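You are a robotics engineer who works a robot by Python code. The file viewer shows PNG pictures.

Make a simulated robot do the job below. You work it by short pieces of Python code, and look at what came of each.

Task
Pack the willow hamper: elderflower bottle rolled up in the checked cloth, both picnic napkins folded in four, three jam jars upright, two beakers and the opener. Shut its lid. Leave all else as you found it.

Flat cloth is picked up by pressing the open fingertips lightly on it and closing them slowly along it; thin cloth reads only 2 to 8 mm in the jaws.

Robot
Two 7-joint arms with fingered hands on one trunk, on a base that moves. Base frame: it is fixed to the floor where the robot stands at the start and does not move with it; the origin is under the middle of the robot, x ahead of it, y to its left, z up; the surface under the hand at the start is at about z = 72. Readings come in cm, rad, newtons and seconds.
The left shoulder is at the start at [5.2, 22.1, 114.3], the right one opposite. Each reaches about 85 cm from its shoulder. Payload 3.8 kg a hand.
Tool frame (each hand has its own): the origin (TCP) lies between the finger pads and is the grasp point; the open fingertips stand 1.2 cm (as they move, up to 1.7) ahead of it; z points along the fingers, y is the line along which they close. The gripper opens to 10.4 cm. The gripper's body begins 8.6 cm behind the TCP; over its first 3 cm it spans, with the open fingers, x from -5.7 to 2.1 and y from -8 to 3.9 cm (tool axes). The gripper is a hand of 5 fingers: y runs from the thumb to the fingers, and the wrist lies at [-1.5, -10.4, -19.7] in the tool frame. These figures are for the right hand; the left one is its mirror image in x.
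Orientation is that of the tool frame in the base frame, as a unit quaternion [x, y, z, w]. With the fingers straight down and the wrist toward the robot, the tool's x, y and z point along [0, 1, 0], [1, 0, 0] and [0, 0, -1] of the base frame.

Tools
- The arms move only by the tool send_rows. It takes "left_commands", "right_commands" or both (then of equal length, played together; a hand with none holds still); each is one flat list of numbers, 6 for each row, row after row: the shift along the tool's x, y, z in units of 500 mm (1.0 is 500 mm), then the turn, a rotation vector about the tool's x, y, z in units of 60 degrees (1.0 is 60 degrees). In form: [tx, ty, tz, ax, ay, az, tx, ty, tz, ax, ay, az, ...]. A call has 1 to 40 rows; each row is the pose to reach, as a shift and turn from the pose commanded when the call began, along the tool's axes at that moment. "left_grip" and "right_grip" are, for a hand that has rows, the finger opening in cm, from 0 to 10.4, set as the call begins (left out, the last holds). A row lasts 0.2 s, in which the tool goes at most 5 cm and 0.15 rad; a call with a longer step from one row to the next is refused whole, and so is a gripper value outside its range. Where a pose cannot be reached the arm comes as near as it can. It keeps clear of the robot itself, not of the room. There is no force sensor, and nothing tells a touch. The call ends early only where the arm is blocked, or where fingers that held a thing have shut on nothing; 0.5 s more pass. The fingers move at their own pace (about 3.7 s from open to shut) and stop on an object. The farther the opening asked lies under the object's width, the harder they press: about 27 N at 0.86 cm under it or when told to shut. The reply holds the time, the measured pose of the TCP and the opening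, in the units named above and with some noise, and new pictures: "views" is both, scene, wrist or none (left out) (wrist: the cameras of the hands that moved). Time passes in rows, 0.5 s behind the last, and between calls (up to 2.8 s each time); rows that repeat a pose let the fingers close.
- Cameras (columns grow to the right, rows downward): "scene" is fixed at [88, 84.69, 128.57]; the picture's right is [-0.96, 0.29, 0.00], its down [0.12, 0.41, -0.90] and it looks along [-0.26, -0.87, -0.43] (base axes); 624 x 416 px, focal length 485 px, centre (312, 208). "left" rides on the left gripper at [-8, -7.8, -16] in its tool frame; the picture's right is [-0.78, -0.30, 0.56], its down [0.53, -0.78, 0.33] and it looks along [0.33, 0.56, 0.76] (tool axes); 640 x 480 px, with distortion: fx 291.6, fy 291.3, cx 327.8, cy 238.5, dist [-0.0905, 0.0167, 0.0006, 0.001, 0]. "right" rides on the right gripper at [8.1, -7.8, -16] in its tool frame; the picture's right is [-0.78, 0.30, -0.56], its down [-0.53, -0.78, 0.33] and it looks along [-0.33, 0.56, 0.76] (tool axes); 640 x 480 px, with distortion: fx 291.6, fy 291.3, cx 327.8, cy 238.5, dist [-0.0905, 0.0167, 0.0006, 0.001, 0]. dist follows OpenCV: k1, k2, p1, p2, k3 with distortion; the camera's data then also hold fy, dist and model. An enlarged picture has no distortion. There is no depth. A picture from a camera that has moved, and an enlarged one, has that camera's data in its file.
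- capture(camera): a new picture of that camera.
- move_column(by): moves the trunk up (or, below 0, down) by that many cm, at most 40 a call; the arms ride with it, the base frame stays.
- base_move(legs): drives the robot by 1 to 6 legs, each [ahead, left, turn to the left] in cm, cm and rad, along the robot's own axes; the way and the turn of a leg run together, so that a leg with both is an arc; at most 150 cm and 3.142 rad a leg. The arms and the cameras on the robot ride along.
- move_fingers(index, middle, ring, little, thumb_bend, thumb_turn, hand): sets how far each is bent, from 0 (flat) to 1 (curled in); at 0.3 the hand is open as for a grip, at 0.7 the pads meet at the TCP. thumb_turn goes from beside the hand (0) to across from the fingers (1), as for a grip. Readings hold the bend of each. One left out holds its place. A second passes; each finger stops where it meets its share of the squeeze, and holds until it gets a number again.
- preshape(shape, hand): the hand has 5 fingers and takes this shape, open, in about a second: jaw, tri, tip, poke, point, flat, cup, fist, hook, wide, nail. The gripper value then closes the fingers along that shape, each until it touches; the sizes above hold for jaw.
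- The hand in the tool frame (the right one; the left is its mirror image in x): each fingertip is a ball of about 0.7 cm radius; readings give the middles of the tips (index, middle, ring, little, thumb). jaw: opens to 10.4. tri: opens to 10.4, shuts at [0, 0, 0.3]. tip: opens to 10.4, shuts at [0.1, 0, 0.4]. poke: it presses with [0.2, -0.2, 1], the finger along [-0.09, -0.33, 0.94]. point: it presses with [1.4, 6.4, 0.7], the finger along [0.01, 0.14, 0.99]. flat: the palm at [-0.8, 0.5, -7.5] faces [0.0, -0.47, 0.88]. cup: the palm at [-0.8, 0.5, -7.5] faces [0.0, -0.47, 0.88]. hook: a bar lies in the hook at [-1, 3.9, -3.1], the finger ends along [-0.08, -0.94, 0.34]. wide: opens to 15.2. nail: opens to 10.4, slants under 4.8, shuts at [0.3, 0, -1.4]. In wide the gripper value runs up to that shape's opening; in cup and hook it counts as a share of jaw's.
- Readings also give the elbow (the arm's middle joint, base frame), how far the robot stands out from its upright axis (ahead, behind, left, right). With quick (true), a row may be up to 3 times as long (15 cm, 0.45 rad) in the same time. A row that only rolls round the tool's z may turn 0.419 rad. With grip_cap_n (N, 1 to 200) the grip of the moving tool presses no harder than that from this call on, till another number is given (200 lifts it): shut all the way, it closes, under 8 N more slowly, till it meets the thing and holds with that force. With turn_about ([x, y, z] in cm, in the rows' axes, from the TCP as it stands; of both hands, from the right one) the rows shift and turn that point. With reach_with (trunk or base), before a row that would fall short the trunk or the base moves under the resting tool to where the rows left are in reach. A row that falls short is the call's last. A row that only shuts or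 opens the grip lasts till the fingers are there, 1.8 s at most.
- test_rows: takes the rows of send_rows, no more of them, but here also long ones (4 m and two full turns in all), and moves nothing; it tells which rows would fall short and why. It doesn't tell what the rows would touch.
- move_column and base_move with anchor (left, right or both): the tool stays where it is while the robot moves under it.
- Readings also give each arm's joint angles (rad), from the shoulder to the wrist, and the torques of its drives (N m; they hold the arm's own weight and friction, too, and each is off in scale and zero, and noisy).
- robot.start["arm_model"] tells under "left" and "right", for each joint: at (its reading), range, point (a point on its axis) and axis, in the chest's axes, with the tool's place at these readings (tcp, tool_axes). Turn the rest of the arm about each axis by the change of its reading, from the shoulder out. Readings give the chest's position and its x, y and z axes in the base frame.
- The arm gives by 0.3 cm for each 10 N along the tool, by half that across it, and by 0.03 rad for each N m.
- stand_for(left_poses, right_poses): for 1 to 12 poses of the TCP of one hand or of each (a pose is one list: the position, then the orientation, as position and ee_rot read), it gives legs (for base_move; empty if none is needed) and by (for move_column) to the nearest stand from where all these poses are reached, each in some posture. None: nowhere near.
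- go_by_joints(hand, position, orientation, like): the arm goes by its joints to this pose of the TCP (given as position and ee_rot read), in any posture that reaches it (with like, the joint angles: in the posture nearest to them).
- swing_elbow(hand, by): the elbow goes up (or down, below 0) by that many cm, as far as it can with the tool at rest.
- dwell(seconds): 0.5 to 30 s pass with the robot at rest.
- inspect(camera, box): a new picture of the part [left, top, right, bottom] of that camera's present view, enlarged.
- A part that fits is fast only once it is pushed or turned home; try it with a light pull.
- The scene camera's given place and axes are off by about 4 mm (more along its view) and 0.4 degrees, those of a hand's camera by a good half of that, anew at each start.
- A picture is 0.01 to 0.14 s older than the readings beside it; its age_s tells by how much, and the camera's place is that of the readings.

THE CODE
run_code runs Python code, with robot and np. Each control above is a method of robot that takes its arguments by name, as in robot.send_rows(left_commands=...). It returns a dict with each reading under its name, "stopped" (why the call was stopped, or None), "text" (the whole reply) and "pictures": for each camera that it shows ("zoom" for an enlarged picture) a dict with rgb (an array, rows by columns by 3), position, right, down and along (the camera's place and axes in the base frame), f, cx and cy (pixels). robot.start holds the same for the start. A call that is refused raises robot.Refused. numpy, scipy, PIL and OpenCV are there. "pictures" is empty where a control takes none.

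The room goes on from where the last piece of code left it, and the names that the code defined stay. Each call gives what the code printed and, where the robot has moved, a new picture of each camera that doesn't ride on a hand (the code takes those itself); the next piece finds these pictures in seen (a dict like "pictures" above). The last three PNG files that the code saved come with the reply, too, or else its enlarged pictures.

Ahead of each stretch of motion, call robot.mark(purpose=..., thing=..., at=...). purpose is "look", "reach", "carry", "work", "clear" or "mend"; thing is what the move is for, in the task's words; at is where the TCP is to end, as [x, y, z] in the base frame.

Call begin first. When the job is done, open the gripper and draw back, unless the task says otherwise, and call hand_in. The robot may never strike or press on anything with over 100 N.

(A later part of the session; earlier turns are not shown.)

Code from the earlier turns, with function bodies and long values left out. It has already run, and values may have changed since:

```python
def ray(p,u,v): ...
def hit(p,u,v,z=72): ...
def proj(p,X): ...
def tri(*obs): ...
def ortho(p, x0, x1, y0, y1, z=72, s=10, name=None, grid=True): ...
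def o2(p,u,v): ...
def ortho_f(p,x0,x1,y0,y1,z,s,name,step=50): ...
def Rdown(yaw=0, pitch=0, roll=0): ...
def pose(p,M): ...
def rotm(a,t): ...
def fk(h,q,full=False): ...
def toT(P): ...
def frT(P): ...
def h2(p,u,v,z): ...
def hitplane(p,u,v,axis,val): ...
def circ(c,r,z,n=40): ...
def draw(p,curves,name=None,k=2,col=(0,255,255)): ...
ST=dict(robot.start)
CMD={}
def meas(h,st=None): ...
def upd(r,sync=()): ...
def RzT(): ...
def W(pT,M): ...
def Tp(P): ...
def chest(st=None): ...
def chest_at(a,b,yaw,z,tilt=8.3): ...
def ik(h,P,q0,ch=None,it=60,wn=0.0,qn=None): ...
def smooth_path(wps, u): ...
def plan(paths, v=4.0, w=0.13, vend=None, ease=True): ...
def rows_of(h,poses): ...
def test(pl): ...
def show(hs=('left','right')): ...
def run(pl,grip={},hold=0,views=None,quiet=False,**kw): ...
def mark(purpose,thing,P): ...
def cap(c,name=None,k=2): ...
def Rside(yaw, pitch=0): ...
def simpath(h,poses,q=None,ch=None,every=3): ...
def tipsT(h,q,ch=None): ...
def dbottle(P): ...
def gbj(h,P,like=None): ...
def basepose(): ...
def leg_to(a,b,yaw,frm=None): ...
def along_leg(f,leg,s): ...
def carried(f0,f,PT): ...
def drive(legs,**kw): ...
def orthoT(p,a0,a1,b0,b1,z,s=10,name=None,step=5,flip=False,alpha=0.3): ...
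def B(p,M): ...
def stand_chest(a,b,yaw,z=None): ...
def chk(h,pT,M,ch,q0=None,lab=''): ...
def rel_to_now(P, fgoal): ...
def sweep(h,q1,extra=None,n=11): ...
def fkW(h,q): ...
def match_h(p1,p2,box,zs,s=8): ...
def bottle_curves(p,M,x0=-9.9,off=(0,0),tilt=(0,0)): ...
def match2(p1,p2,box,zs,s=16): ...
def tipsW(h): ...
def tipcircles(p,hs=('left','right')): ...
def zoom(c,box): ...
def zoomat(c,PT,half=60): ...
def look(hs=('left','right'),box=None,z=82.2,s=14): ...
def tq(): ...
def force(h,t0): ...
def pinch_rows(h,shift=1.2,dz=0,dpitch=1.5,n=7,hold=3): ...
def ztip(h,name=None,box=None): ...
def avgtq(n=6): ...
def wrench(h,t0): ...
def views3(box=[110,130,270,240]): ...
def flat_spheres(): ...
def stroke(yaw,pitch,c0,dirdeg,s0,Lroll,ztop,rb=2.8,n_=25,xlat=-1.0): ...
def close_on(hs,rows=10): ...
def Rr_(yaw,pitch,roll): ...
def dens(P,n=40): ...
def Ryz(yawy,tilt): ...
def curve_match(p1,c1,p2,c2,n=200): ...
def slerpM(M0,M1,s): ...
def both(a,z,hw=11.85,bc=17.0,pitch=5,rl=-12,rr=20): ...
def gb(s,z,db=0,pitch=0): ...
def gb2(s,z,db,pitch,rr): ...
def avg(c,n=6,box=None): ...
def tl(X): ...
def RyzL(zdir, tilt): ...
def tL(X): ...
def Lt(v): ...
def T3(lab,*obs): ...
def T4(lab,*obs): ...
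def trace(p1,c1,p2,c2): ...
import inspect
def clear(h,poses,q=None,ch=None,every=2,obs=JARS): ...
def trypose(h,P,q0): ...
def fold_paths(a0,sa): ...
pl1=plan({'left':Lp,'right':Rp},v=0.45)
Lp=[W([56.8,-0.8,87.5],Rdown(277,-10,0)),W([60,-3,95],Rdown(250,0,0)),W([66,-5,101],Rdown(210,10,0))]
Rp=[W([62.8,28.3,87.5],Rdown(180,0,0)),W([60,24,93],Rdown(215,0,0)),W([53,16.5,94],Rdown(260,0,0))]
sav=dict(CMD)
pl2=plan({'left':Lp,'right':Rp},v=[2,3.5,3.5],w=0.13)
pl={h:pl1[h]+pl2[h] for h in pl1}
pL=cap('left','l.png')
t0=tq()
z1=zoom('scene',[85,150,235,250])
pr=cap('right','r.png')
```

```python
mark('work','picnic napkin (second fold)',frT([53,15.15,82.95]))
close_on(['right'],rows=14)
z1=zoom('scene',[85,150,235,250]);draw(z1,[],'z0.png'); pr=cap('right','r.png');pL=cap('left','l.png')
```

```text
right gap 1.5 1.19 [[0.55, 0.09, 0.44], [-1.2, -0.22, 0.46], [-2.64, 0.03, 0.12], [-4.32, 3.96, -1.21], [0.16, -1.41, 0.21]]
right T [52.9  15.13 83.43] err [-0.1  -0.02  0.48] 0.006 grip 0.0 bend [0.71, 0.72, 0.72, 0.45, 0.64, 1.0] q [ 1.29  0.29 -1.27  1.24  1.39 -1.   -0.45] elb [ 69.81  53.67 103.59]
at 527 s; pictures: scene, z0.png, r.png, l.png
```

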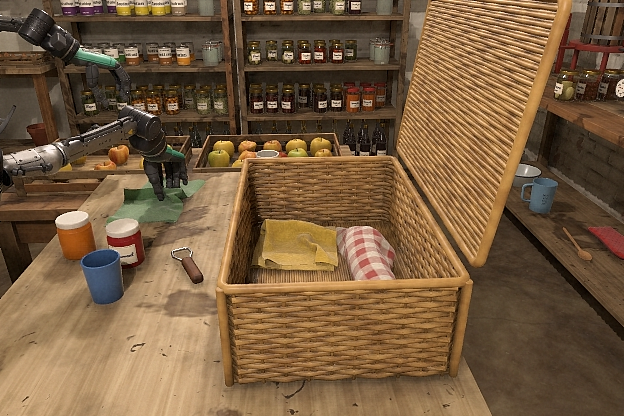

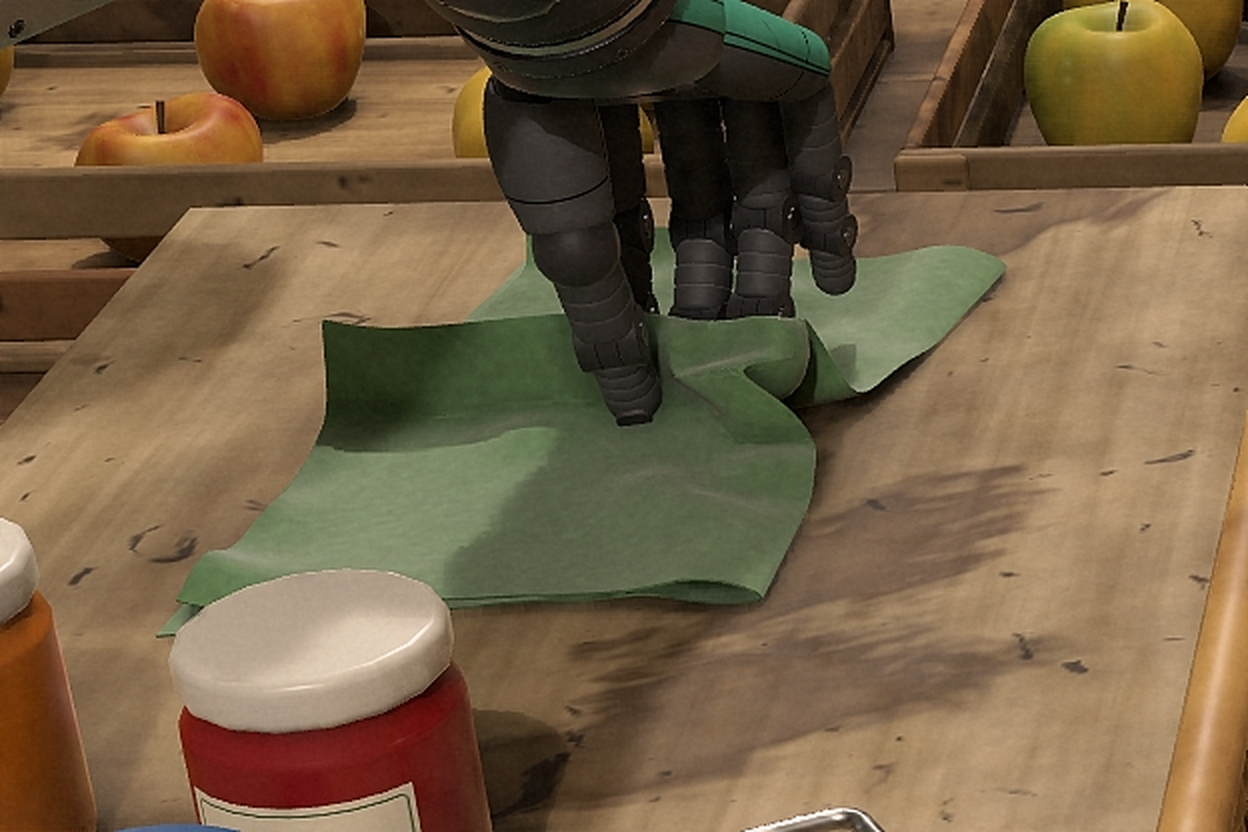

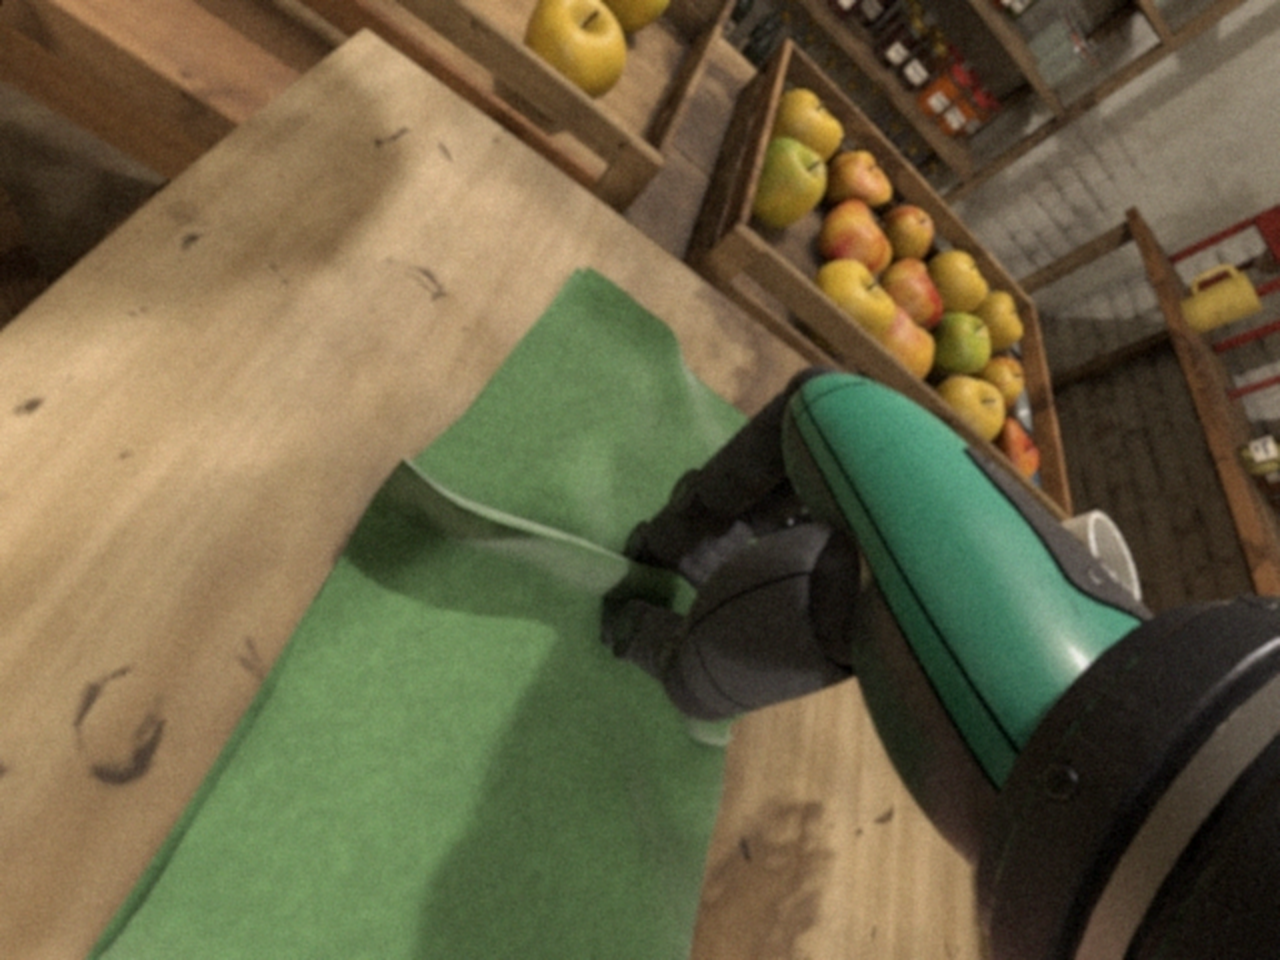

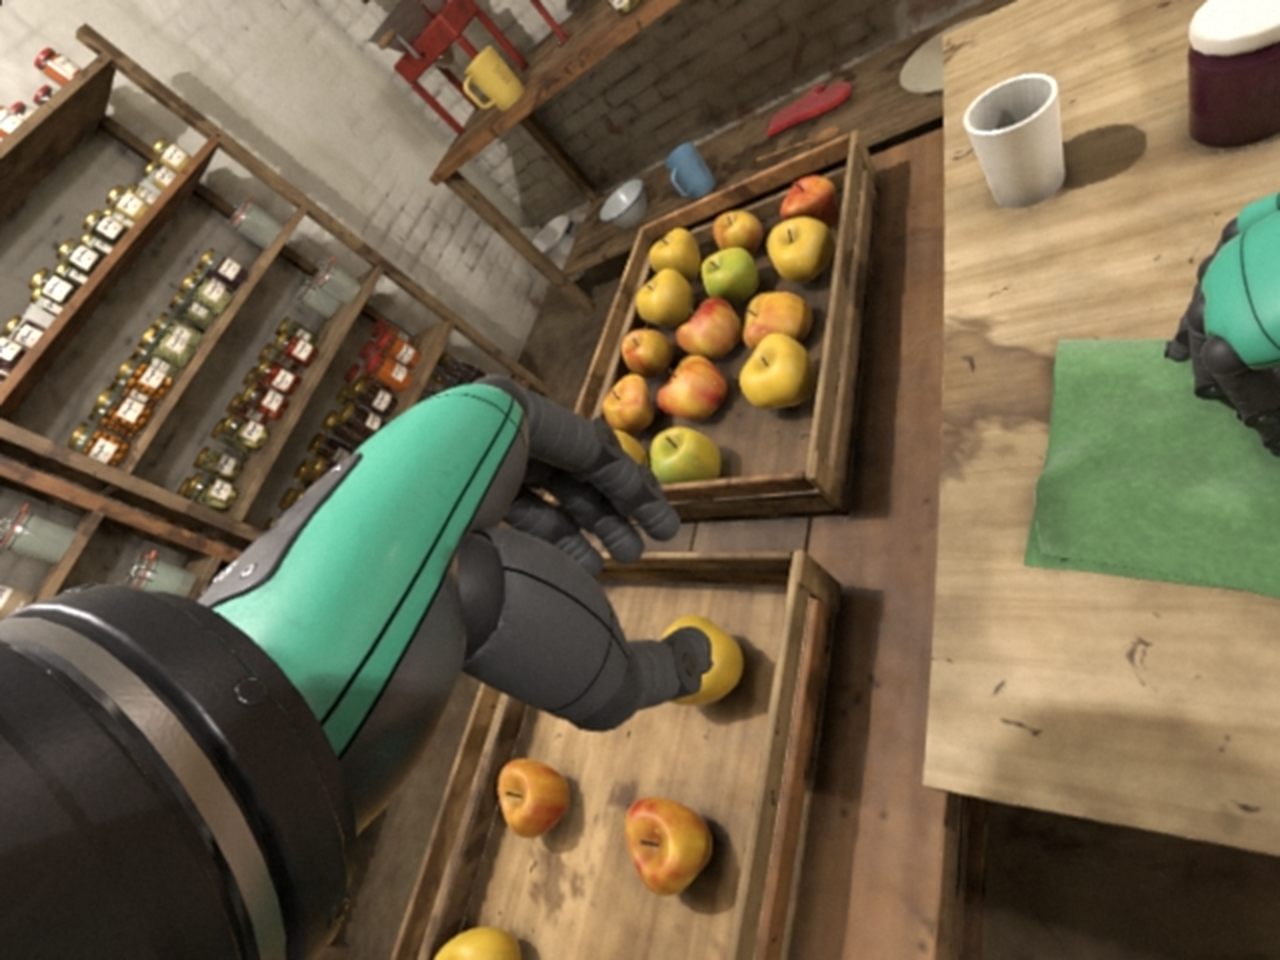

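```python
mark('work','picnic napkin (second fold)',frT([53,15.15,101]))
run(plan({'right':[W([53,15.15,88],Rdown(264.5,0,0)),W([53,15.15,101],Rdown(264.5,0,0))]},v=[1.2,2.2]),hold=1)
print(ST['right_fingertips'])
z1=zoom('scene',[85,100,235,200]);draw(z1,[],'z0.png'); pr=cap('right','r.png');pL=cap('left','l.png')
```

```text
right T [ 52.89  15.23 101.05] err [-0.11  0.08  0.05] 0.003 grip 0.0 bend [0.71, 0.72, 0.72, 0.45, 0.65, 1.0] q [ 1.55  0.28 -1.13  1.3   1.5  -1.28 -0.32] elb [ 67.9   53.14 111.12]
[[0.64, 0.02, 0.34], [-1.05, -0.2, 0.35], [-2.64, 0.03, 0.12], [-4.32, 3.96, -1.21], [0.1, -1.32, 0.2]]
at 531 s; pictures: scene, z0.png, r.png, l.png
```

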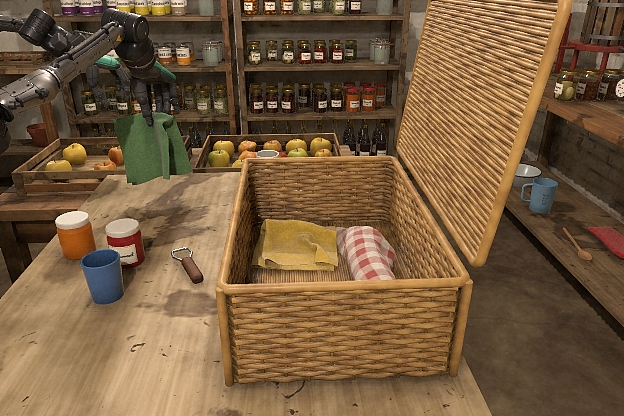

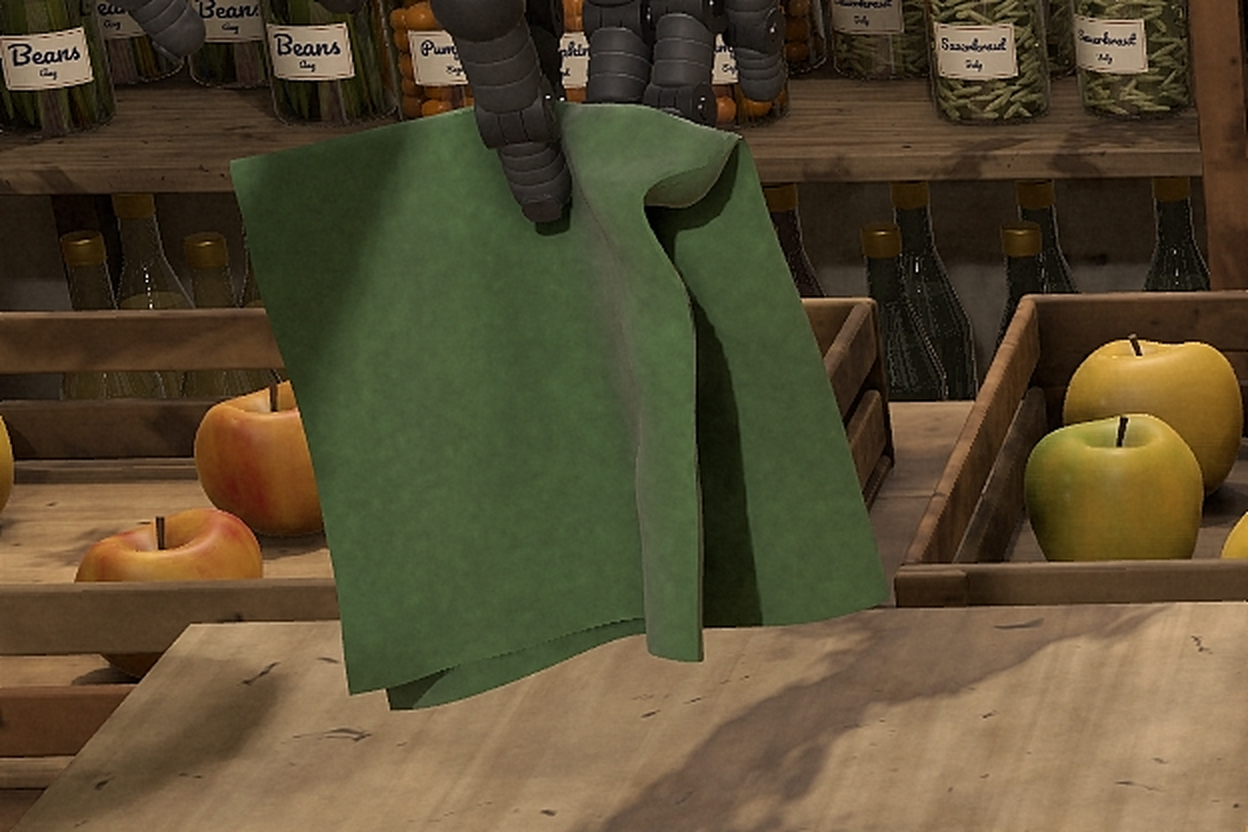

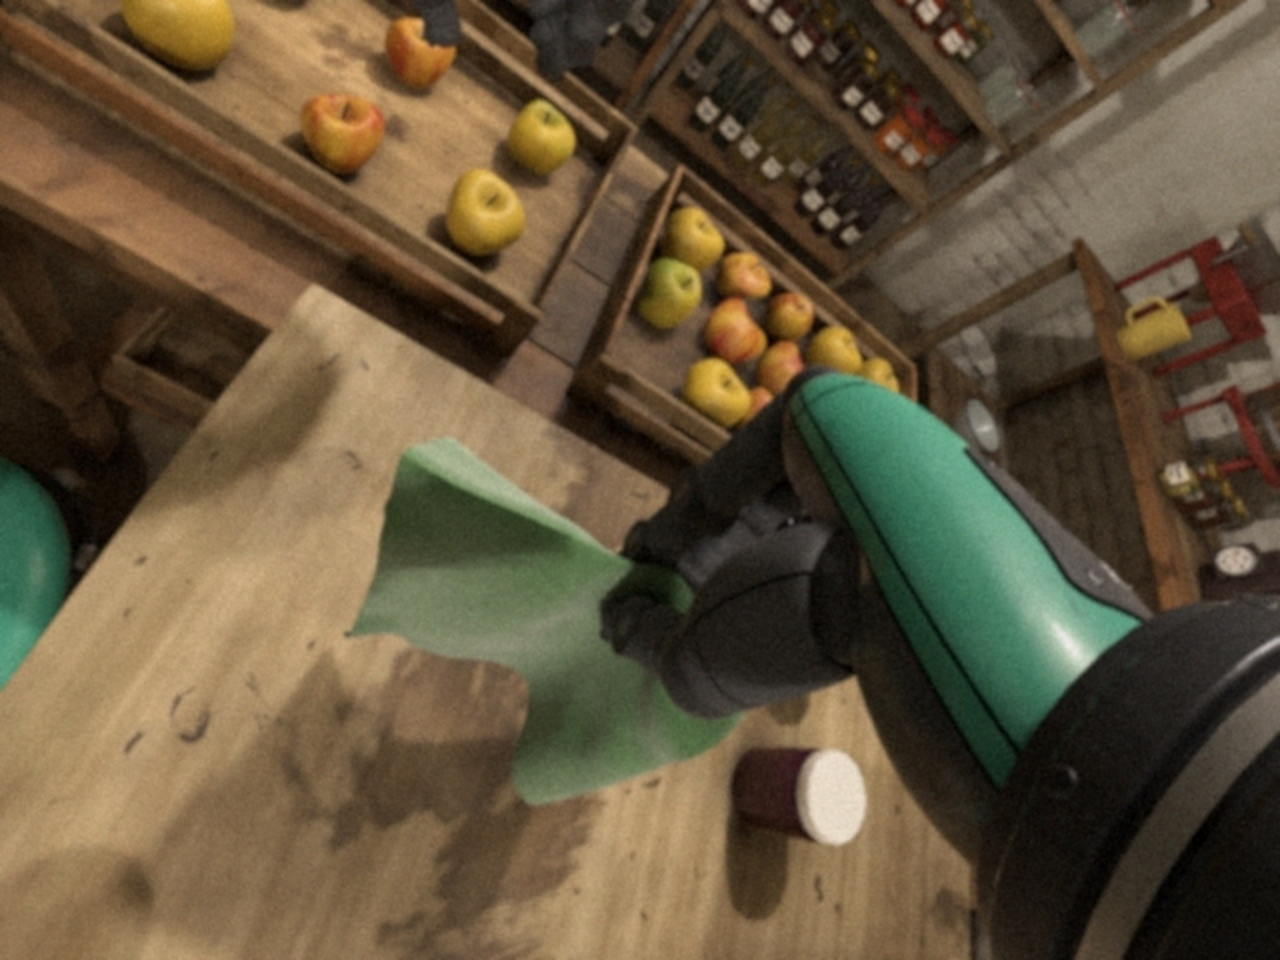

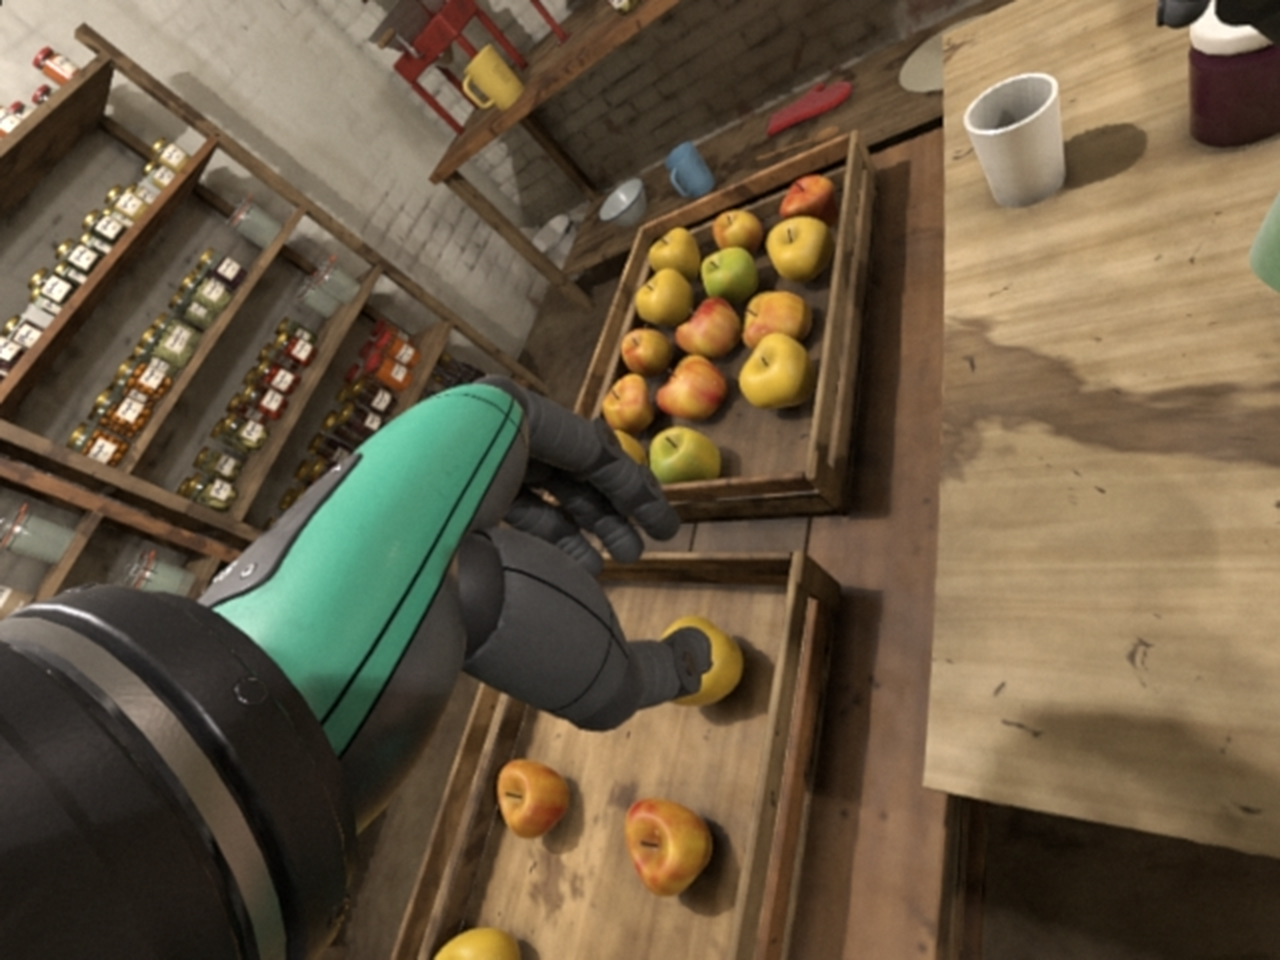

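```python
T4('near spine low',o2(z1,700,660),o2(pr,530,803));T4('top open',o2(z1,232,162),o2(pr,402,458));T4('near open low',o2(z1,350,694),o2(pr,352,634))
print('near bottom');trace(pr,[(352,634),(400,636),(450,657),(500,662),(525,680),(522,730),(513,780),(530,803)],z1,[(350,694),(400,683),(470,662),(560,635),(640,620),(645,640),(650,655),(700,660)])
print('near spine');trace(pr,[(530,803),(600,790),(680,762),(725,738),(742,715)],z1,[(700,660),(700,520),(695,400),(690,300),(665,250),(645,205),(690,205),(720,180),(740,137)])
print('far spine low',hitplane(*o2(z1,890,603),1,13).round(1),hitplane(*o2(z1,890,603),1,15).round(1),'top spine',hitplane(*o2(z1,740,137),1,16).round(1))
z2=zoom('right',[160,200,400,420]);draw(z2,[],'z1.png')
z3=zoom('scene',[235,195,415,300]);draw(z3,[],'z2.png')
```

```text
near spine low [49.6 22.3 89.7] [0.17, 0.17]
top open [ 61.4  15.1 101.1] [0.04, 0.04]
near open low [59.7 17.9 87.3] [0.12, 0.12]
near bottom
(352, 634) [59.6 17.8 87.3] 0.0 b range 17.9 17.8
(400, 636) [57.6 17.2 87.6] 0.01 b range 17.2 17.2
(450, 657) [55.2 17.4 88.4] 0.0 b range 17.4 17.4
(500, 662) [52.9 16.9 88.7] 0.0 b range 16.9 16.8
(525, 680) [51.1 17.1 87.8] 0.0 b range 17.1 17.0
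(522, 730) [50.8 19.5 88.7] 0.0 b range 19.5 19.4
(513, 780) [51.2 21.7 90.6] 0.01 b range 21.7 21.6
(530, 803) [49.8 22.4 89.9] 0.0 b range 22.4 22.3
near spine
(530, 803) [49.6 22.3 89.7] 0.17 b range 22.3 22.3
(600, 790) [49.1 21.2 94.5] 0.0 b range 21.3 21.2
(680, 762) [49.5 20.  99.9] 0.0 b range 20.0 20.0
(725, 738) [ 48.7  19.  101. ] 0.0 b range 19.0 19.0
(742, 715) [ 48.3  18.1 101.2] 0.01 b range 18.2 18.1
far spine low [46.2 13.  87.7] [45.9 15.  88.4] top spine [ 48.1  16.  101.8]
at 531 s; pictures: z1.png, z2.png
```

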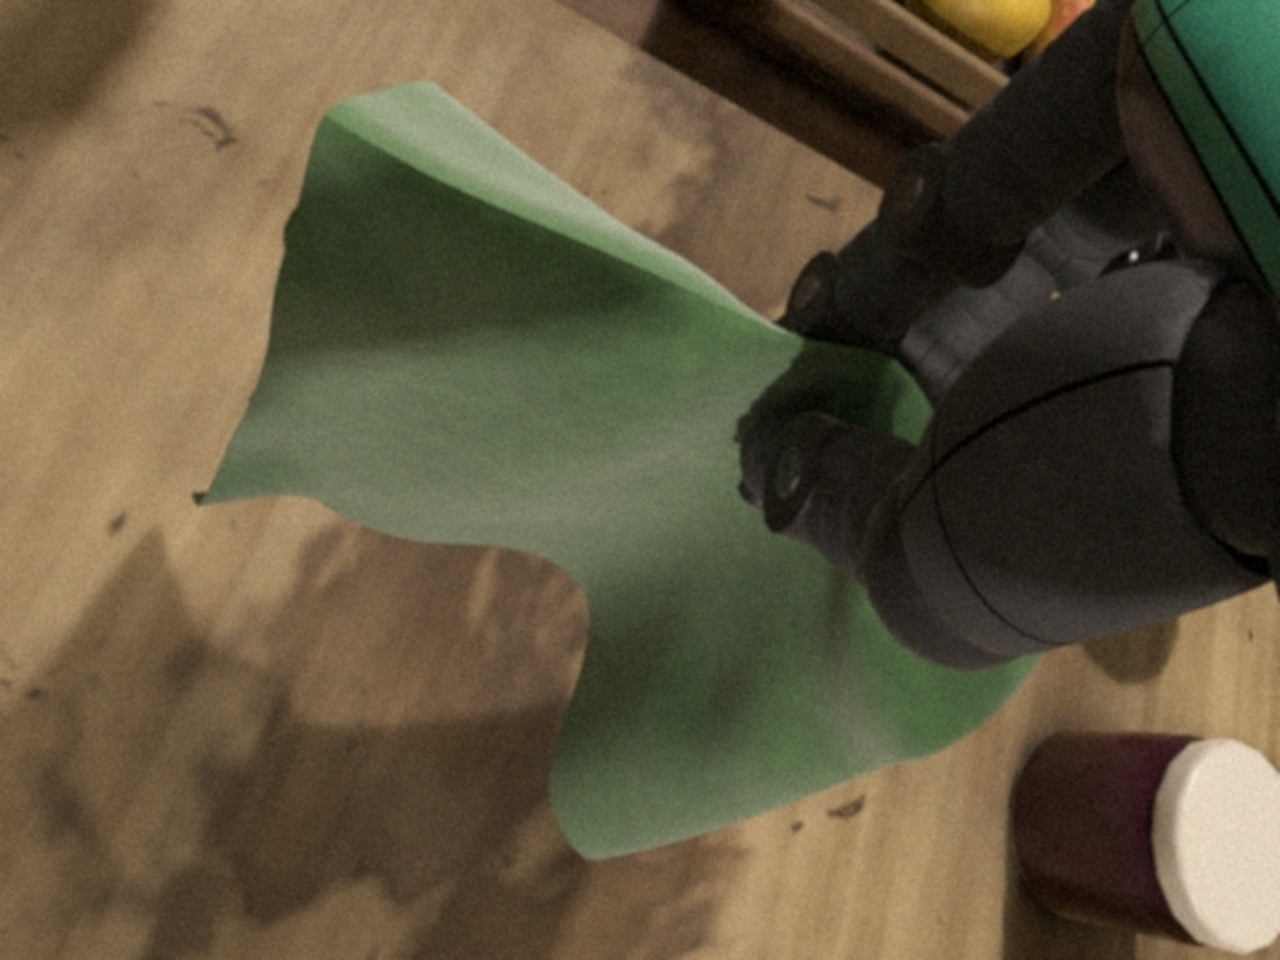

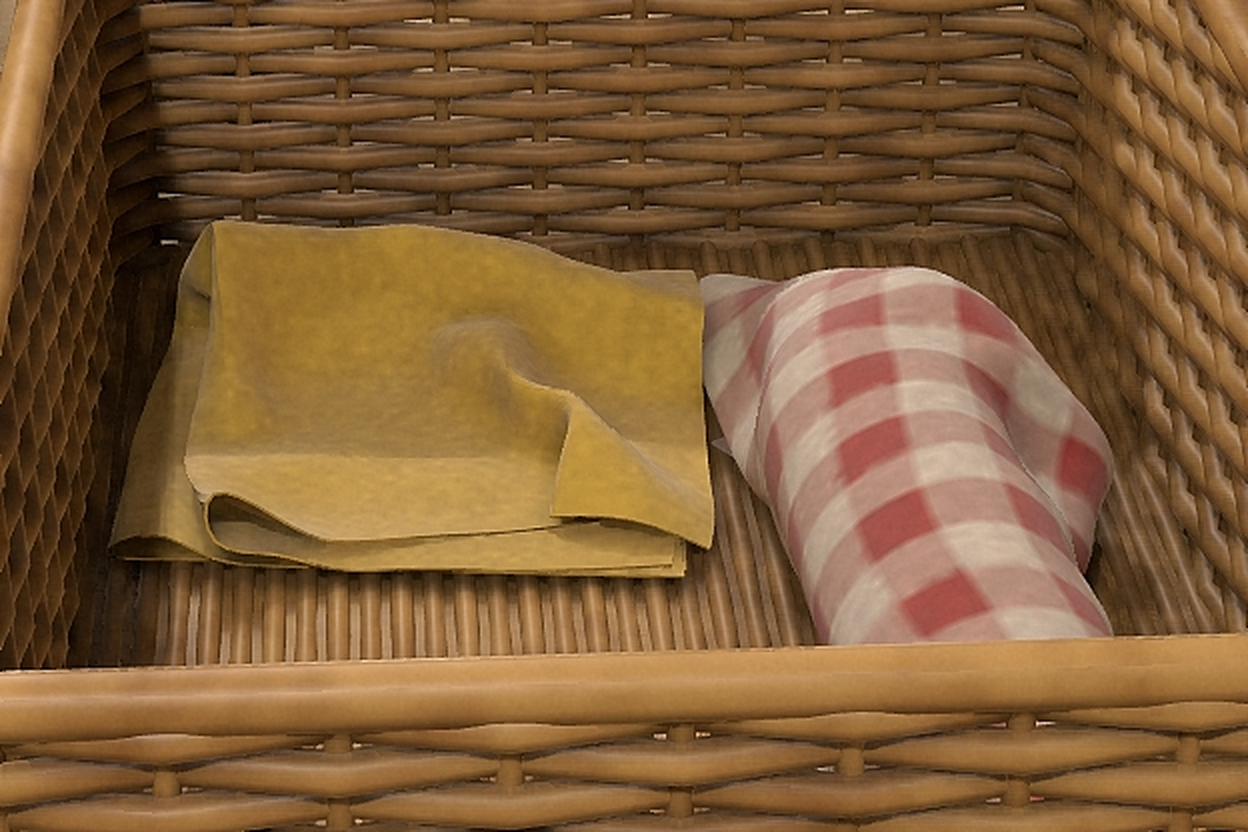

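```python
mark('carry','picnic napkin',frT([22.3,39,88.4]))
r=drive([leg_to(94.5,40,210)],anchor='right');show()
path=[W([46,20,109],Rdown(264.5,0,0)),W([35,34,114.5],Rdown(265,0,0)),W([26,49,113.5],Rdown(265,0,0)),W([22.6,56,106],Rdown(265,0,0)),W([22.5,56.3,100],Rdown(265,0,0))]
lay=[W([22.5,55.5,97.2],Rdown(265,0,0)),W([22.4,50.5,95.4],Rdown(265,0,0)),W([22.3,46,93],Rdown(266,0,0)),W([22.2,42,90.4],Rdown(266,0,0)),W([22.1,39.3,88.6],Rdown(266,0,0))]
pl=plan({'right':path+lay},v=3.5);test(pl);clear('right',pl['right'],every=3)
```

```text
base [94.79 40.08] -150.1 None [56.0, 36.0, 57.0, 44.0] grips 3.23 0.0
left T [ 68.16  -8.85 101.02] err [0. 0. 0.] 0.000 grip 3.23 bend [0.57, 0.57, 0.58, 0.58, 0.57, 1.0] q [ 2.38  1.39 -2.12  2.35  0.94 -1.33  1.33] elb [109.88  -9.58 118.18]
right T [ 52.91  15.23 100.94] err [0. 0. 0.] 0.000 grip 0.0 bend [0.71, 0.72, 0.72, 0.45, 0.65, 1.0] q [ 1.5   0.62 -1.15  1.88  1.33 -1.27  0.25] elb [ 50.52  57.01 110.3 ]
27 rows: every row is in reach
0 [ 1.51  0.62 -1.14  1.86  1.35 -1.29  0.23] e0.0 elb [ 50.4  56.9 110.7] wr [ 51.8  25.9 121.6] cam [ 61.2  22.3 117.9] quince 27.6 red 24.2 blue 21.6
3 [ 1.6   0.7  -1.03  1.73  1.52 -1.4   0.05] e0.0 elb [ 50.2  59.1 113.4] wr [ 46.   30.1 128.3] cam [ 55.3  26.5 124.6] quince 32.0 red 27.9 blue 24.5
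6 [ 1.65  0.81 -0.95  1.59  1.65 -1.51 -0.17] e0.0 elb [ 50.7  62.6 114.8] wr [ 39.8  37.1 132.5] cam [ 49.1  33.5 128.7] quince 35.1 red 30.9 blue 26.6
9 [ 1.66  0.92 -0.9   1.42  1.73 -1.61 -0.41] e0.0 elb [ 51.6  65.8 115.4] wr [ 33.9  45.2 134.2] cam [ 43.3  41.8 130.5] quince 37.3 red 33.2 blue 28.1
12 [ 1.68  1.   -0.87  1.2   1.75 -1.7  -0.67] e0.0 elb [ 52.3  67.9 115.8] wr [ 28.5  53.9 133.9] cam [ 37.9  50.5 130.1] quince 38.7 red 34.8 blue 29.2
15 [ 1.71  1.01 -0.88  0.9   1.71 -1.78 -0.97] e0.0 elb [ 52.6  68.3 116.4] wr [ 23.9  62.6 131.6] cam [ 33.2  59.1 127.9] quince 39.4 red 35.5 blue 30.0
18 [ 1.53  1.08 -0.88  0.85  1.76 -1.67 -1.15] e0.0 elb [ 53.3  70.1 113.6] wr [ 22.   66.7 123. ] cam [ 31.3  63.3 119.3] quince 38.6 red 34.6 blue 28.2
21 [ 1.36  1.06 -0.9   0.95  1.81 -1.48 -1.14] e0.0 elb [ 53.5  69.9 110.6] wr [ 21.8  62.3 115.6] cam [ 31.2  58.8 111.8] quince 36.6 red 32.3 blue 25.6
24 [ 1.33  0.89 -0.95  0.92  1.75 -1.35 -1.08] e0.0 elb [ 52.1  65.3 108.5] wr [ 21.5  53.3 110.7] cam [ 30.8  50.  106.9] quince 32.3 red 27.3 blue 21.6
26 [ 1.32  0.8  -0.97  0.86  1.72 -1.29 -1.08] e0.0 elb [ 51.6  62.8 107.7] wr [ 21.3  49.8 108.3] cam [ 30.7  46.5 104.6] quince 30.2 red 24.9 blue 19.8
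at 534 s; pictures: scene
```

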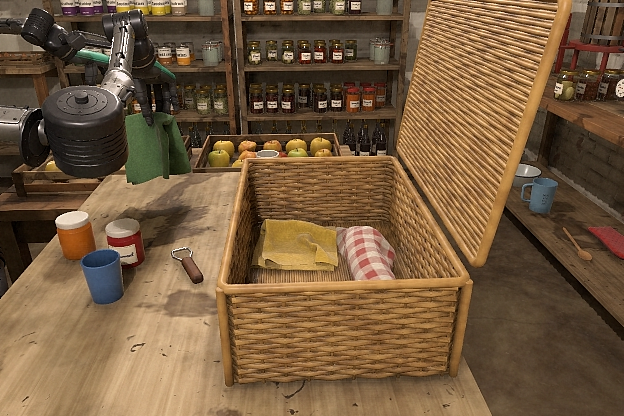

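```python
path=[W([47.5,19,110.5],Rdown(264.5,0,0)),W([36,33,115],Rdown(265,0,0)),W([25,49.5,114],Rdown(265,0,0)),W([22.4,55.8,107],Rdown(265,0,0)),W([22.3,56.3,100],Rdown(265,0,0))]
run(plan({'right':path},v=[3.5,4,4,3,2.2]),hold=2)
z1=zoom('scene',[215,95,425,300]);draw(z1,[],'z0.png'); pr=cap('right','r.png')
```

```text
right T [ 22.41  56.34 100.03] err [0.11 0.04 0.03] 0.006 grip 0.0 bend [0.71, 0.72, 0.72, 0.45, 0.65, 1.0] q [ 1.44  1.1  -0.86  0.87  1.78 -1.61 -1.18] elb [ 53.78  70.65 112.31]
at 539 s; pictures: scene, z0.png, r.png
```

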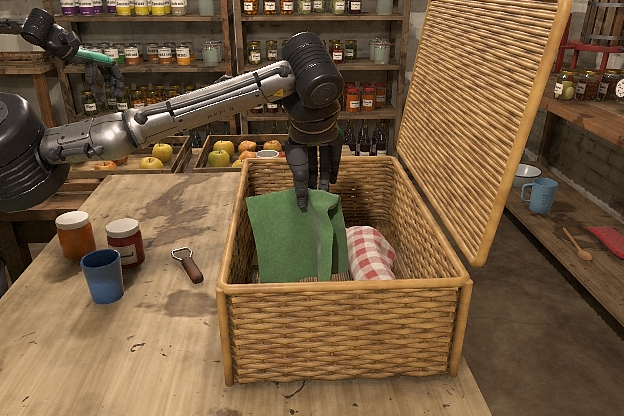

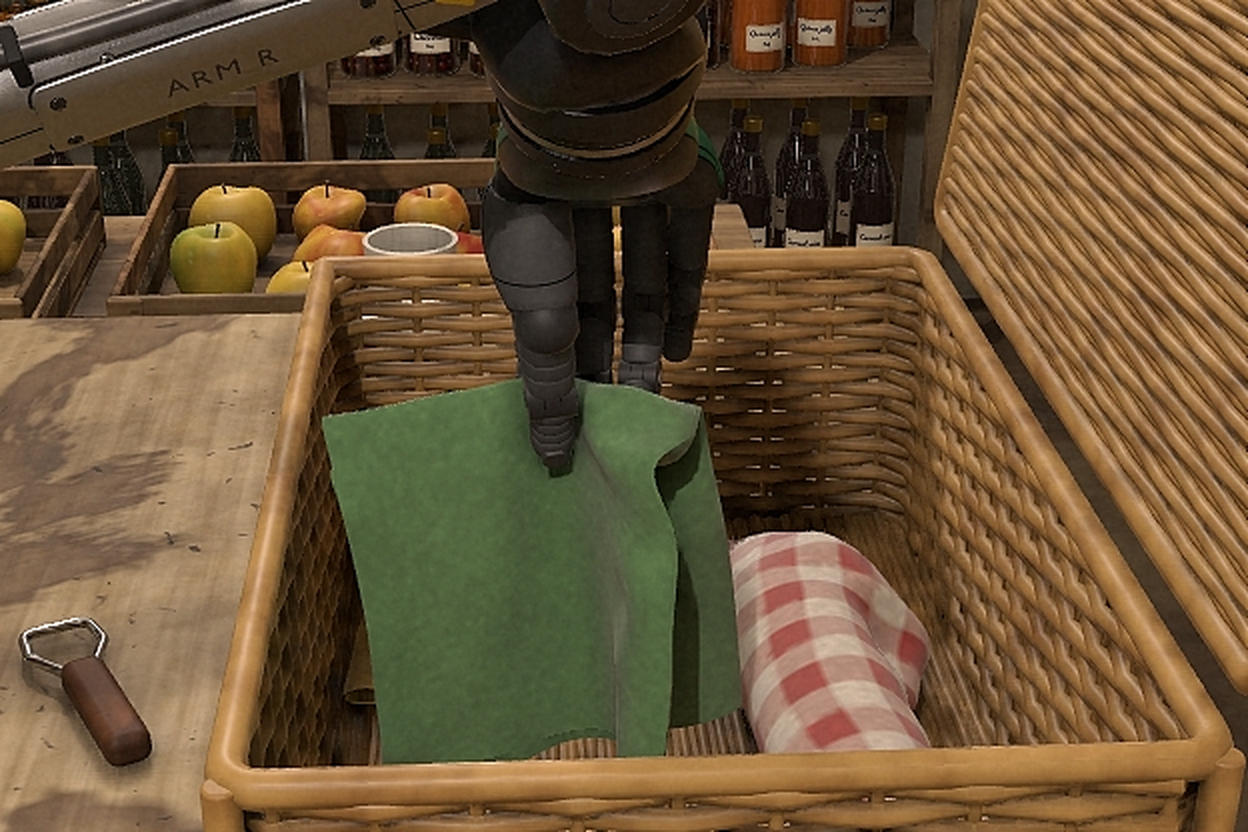

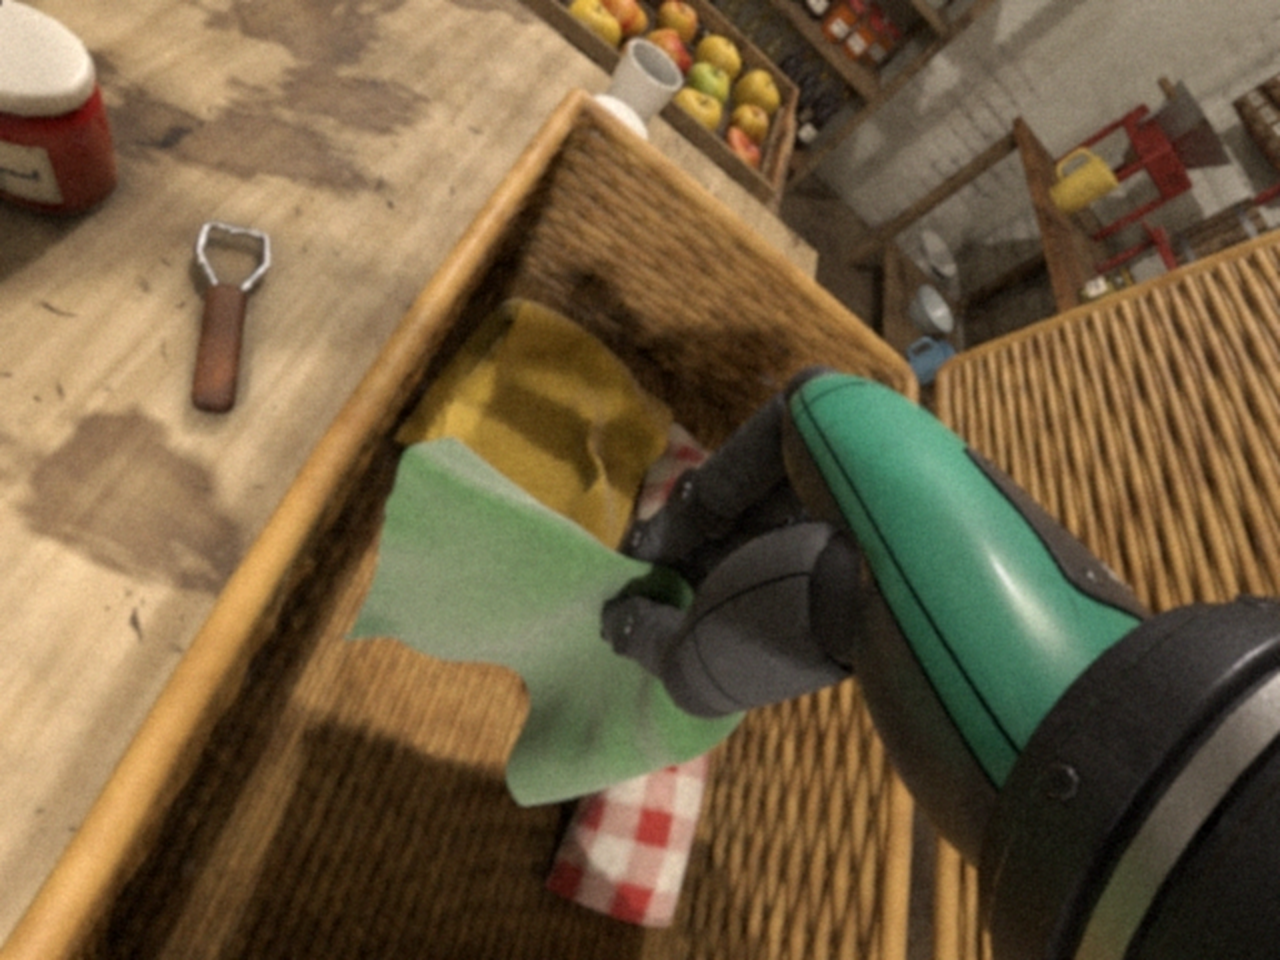

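```python
print('rim inner',[h2(pr,*uv,97.3).round(1) for uv in [(65,950),(215,655),(330,465),(440,315),(585,112)]])
print('rim outer',[h2(pr,*uv,97.3).round(1) for uv in [(5,940),(230,575),(420,295),(575,90)]])
print('floor edge',[h2(pr,*uv,83).round(1) for uv in [(215,940),(305,725)]])
print('roll',[h2(pr,*uv,86.5).round(1) for uv in [(548,885),(580,800),(668,925),(705,770)]])
print('yellow',[h2(pr,*uv,z).round(1) for uv,z in [((397,440),83.3),((512,298),86),((675,410),85),((620,545),84)]])
print('far spine low',[hitplane(*o2(z1,742,707),1,b).round(1) for b in (53,55)])
```

```text
rim inner [array([32.4, 68.7, 97.3]), array([32.7, 62.3, 97.3]), array([32.7, 56.3, 97.3]), array([32.3, 49.2, 97.3]), array([31.8, 32.3, 97.3])]
rim outer [array([33.5, 68.7, 97.3]), array([33.4, 60.3, 97.3]), array([33.2, 48.8, 97.3]), array([32.8, 31.1, 97.3])]
floor edge [array([28.6, 71.8, 83. ]), array([29., 63., 83.])]
roll [array([16.2, 66.7, 86.5]), array([15.7, 62.7, 86.5]), array([ 8.8, 67.4, 86.5]), array([ 8.2, 59.4, 86.5])]
yellow [array([31.4, 47.8, 83.3]), array([29.7, 36.2, 86. ]), array([15.5, 35.9, 85. ]), array([16.3, 47.6, 84. ])]
far spine low [array([14.9, 53. , 85.1]), array([15.2, 55. , 86.4])]
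at 539 s; pictures: none, as the robot has not moved
```

```python
lay=[W([22.6,55.5,97.2],Rdown(265,0,0)),W([22.8,50.5,95.4],Rdown(265,0,0)),W([22.8,46,93],Rdown(266,0,0)),W([22.7,42,90.5],Rdown(267,0,0)),W([22.6,39.5,88.8],Rdown(267,0,0))]
mark('carry','picnic napkin',frT([22.6,39.5,88.8]))
run(plan({'right':lay},v=1.8),hold=1)
z1=zoom('scene',[235,175,415,300]);draw(z1,[],'z0.png'); pr=cap('right','r.png')
```

```text
right T [22.73 39.55 88.8 ] err [0.13 0.05 0.  ] 0.002 grip 0.0 bend [0.71, 0.72, 0.72, 0.45, 0.65, 1.0] q [ 1.3   0.82 -0.95  0.9   1.72 -1.31 -1.07] elb [ 51.82  63.45 107.61]
at 543 s; pictures: scene, z0.png, r.png
```

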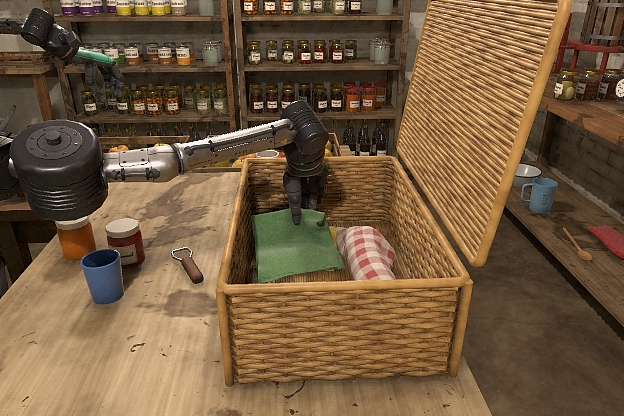

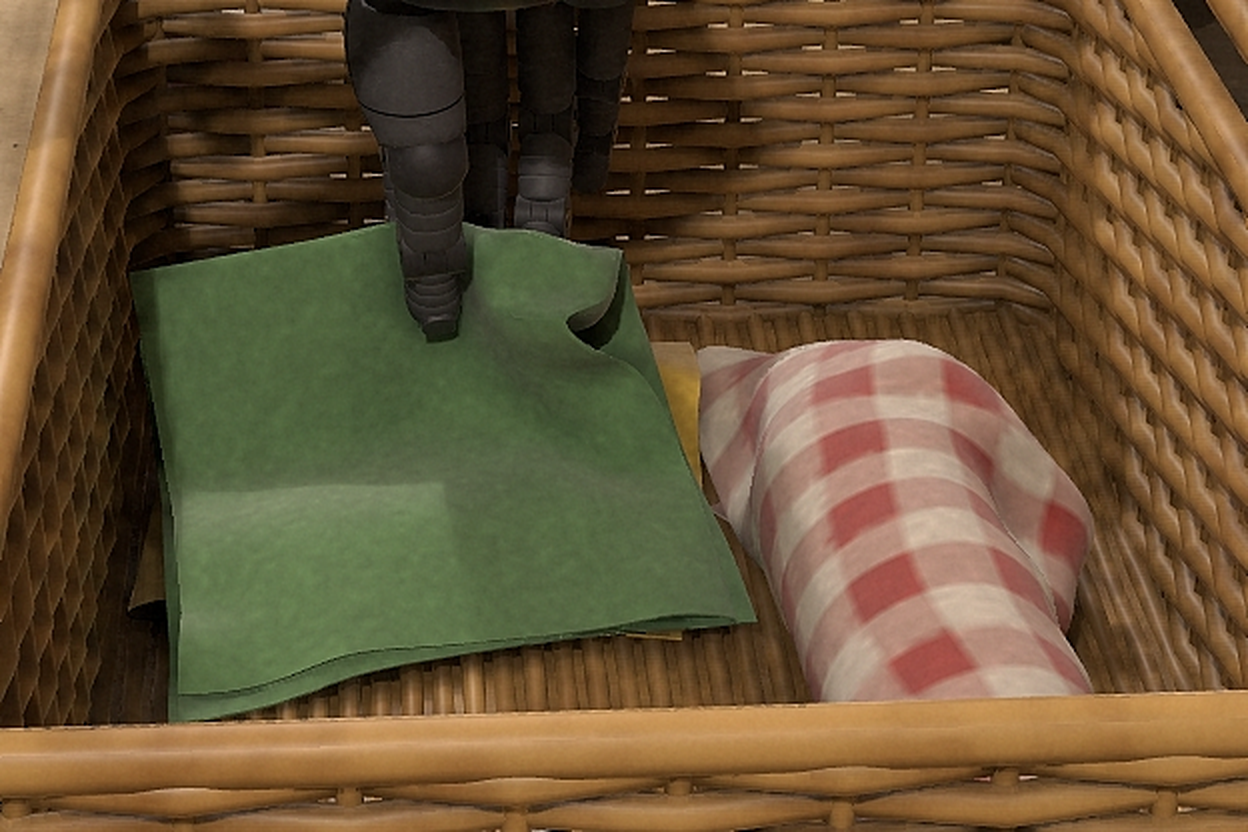

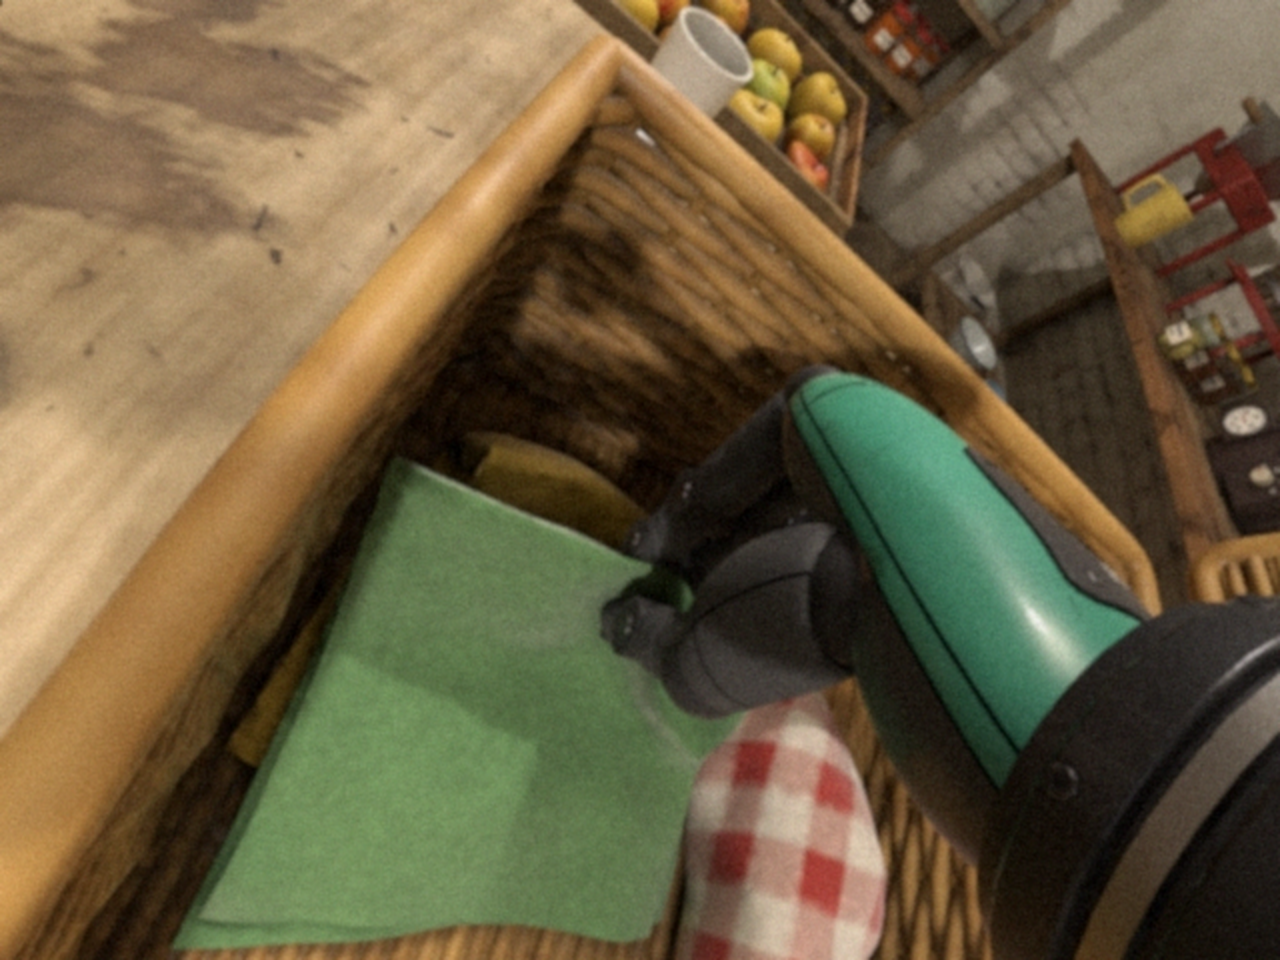

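```python
T4('open low',o2(z1,168,720),o2(pr,172,950));T4('spine low',o2(z1,738,620),o2(pr,648,940));T4('open top',o2(z1,132,273),o2(pr,397,458))
print([h2(pr,*uv,z).round(1) for uv,z in [((172,950),83.2),((340,940),83.4),((500,925),84),((648,940),84)]])
print('far wall rim inner',[h2(pr,*uv,97.3).round(1) for uv in [(620,85),(800,240),(1130,580)]],'outer',[h2(pr,*uv,97.3).round(1) for uv in [(615,38),(850,235),(1150,560)]])
```

```text
open low [30.2 52.8 83. ] [0.01, 0.01]
spine low [15.6 49.8 83.3] [0.06, 0.06]
open top [31.4 39.9 89. ] [0.05, 0.05]
[array([30.3, 52.7, 83.2]), array([26.3, 51.6, 83.4]), array([21.9, 50.2, 84. ]), array([16.2, 49.7, 84. ])]
far wall rim inner [array([31.7, 32.6, 97.3]), array([25.7, 32.6, 97.3]), array([ 6.9, 33.9, 97.3])] outer [array([32.4, 30.9, 97.3]), array([23.9, 30.2, 97.3]), array([ 3.9, 31.6, 97.3])]
at 543 s; pictures: none, as the robot has not moved
```

```python
mark('clear','picnic napkin',frT([22.8,39.5,101]))
run(plan({'right':[W([22.6,39.0,88.0],Rdown(266,2,0))]},v=0.5))
pl=plan({'right':[W([22.6,38.6,88.1],Rdown(266,4,0))]},v=0.2)
sav=dict(CMD);CMD['right']=pl['right'][-1];pl2=plan({'right':[W([22.6,38.5,92],Rdown(266,5,0)),W([23,38.5,101],Rdown(262,3,0))]},v=[1.5,3]);CMD.update(sav)
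run({'right':pl['right']+pl2['right']},grip={'right':3.4})
z1=zoom('scene',[235,175,415,300]);draw(z1,[],'z0.png'); pr=cap('right','r.png')
```

```text
right T [22.73 39.01 87.99] err [ 0.13  0.01 -0.01] 0.007 grip 0.0 bend [0.71, 0.72, 0.72, 0.45, 0.65, 1.0] q [ 1.27  0.82 -0.93  0.9   1.74 -1.27 -1.08] elb [ 52.    63.59 107.  ]
right T [ 23.13  38.52 101.12] err [0.13 0.02 0.12] 0.002 grip 3.53 bend [0.57, 0.57, 0.57, 0.57, 0.55, 1.0] q [ 1.47  0.88 -0.92  1.03  1.7  -1.41 -0.83] elb [ 51.43  64.7  111.5 ]
at 546 s; pictures: scene, z0.png, r.png
```

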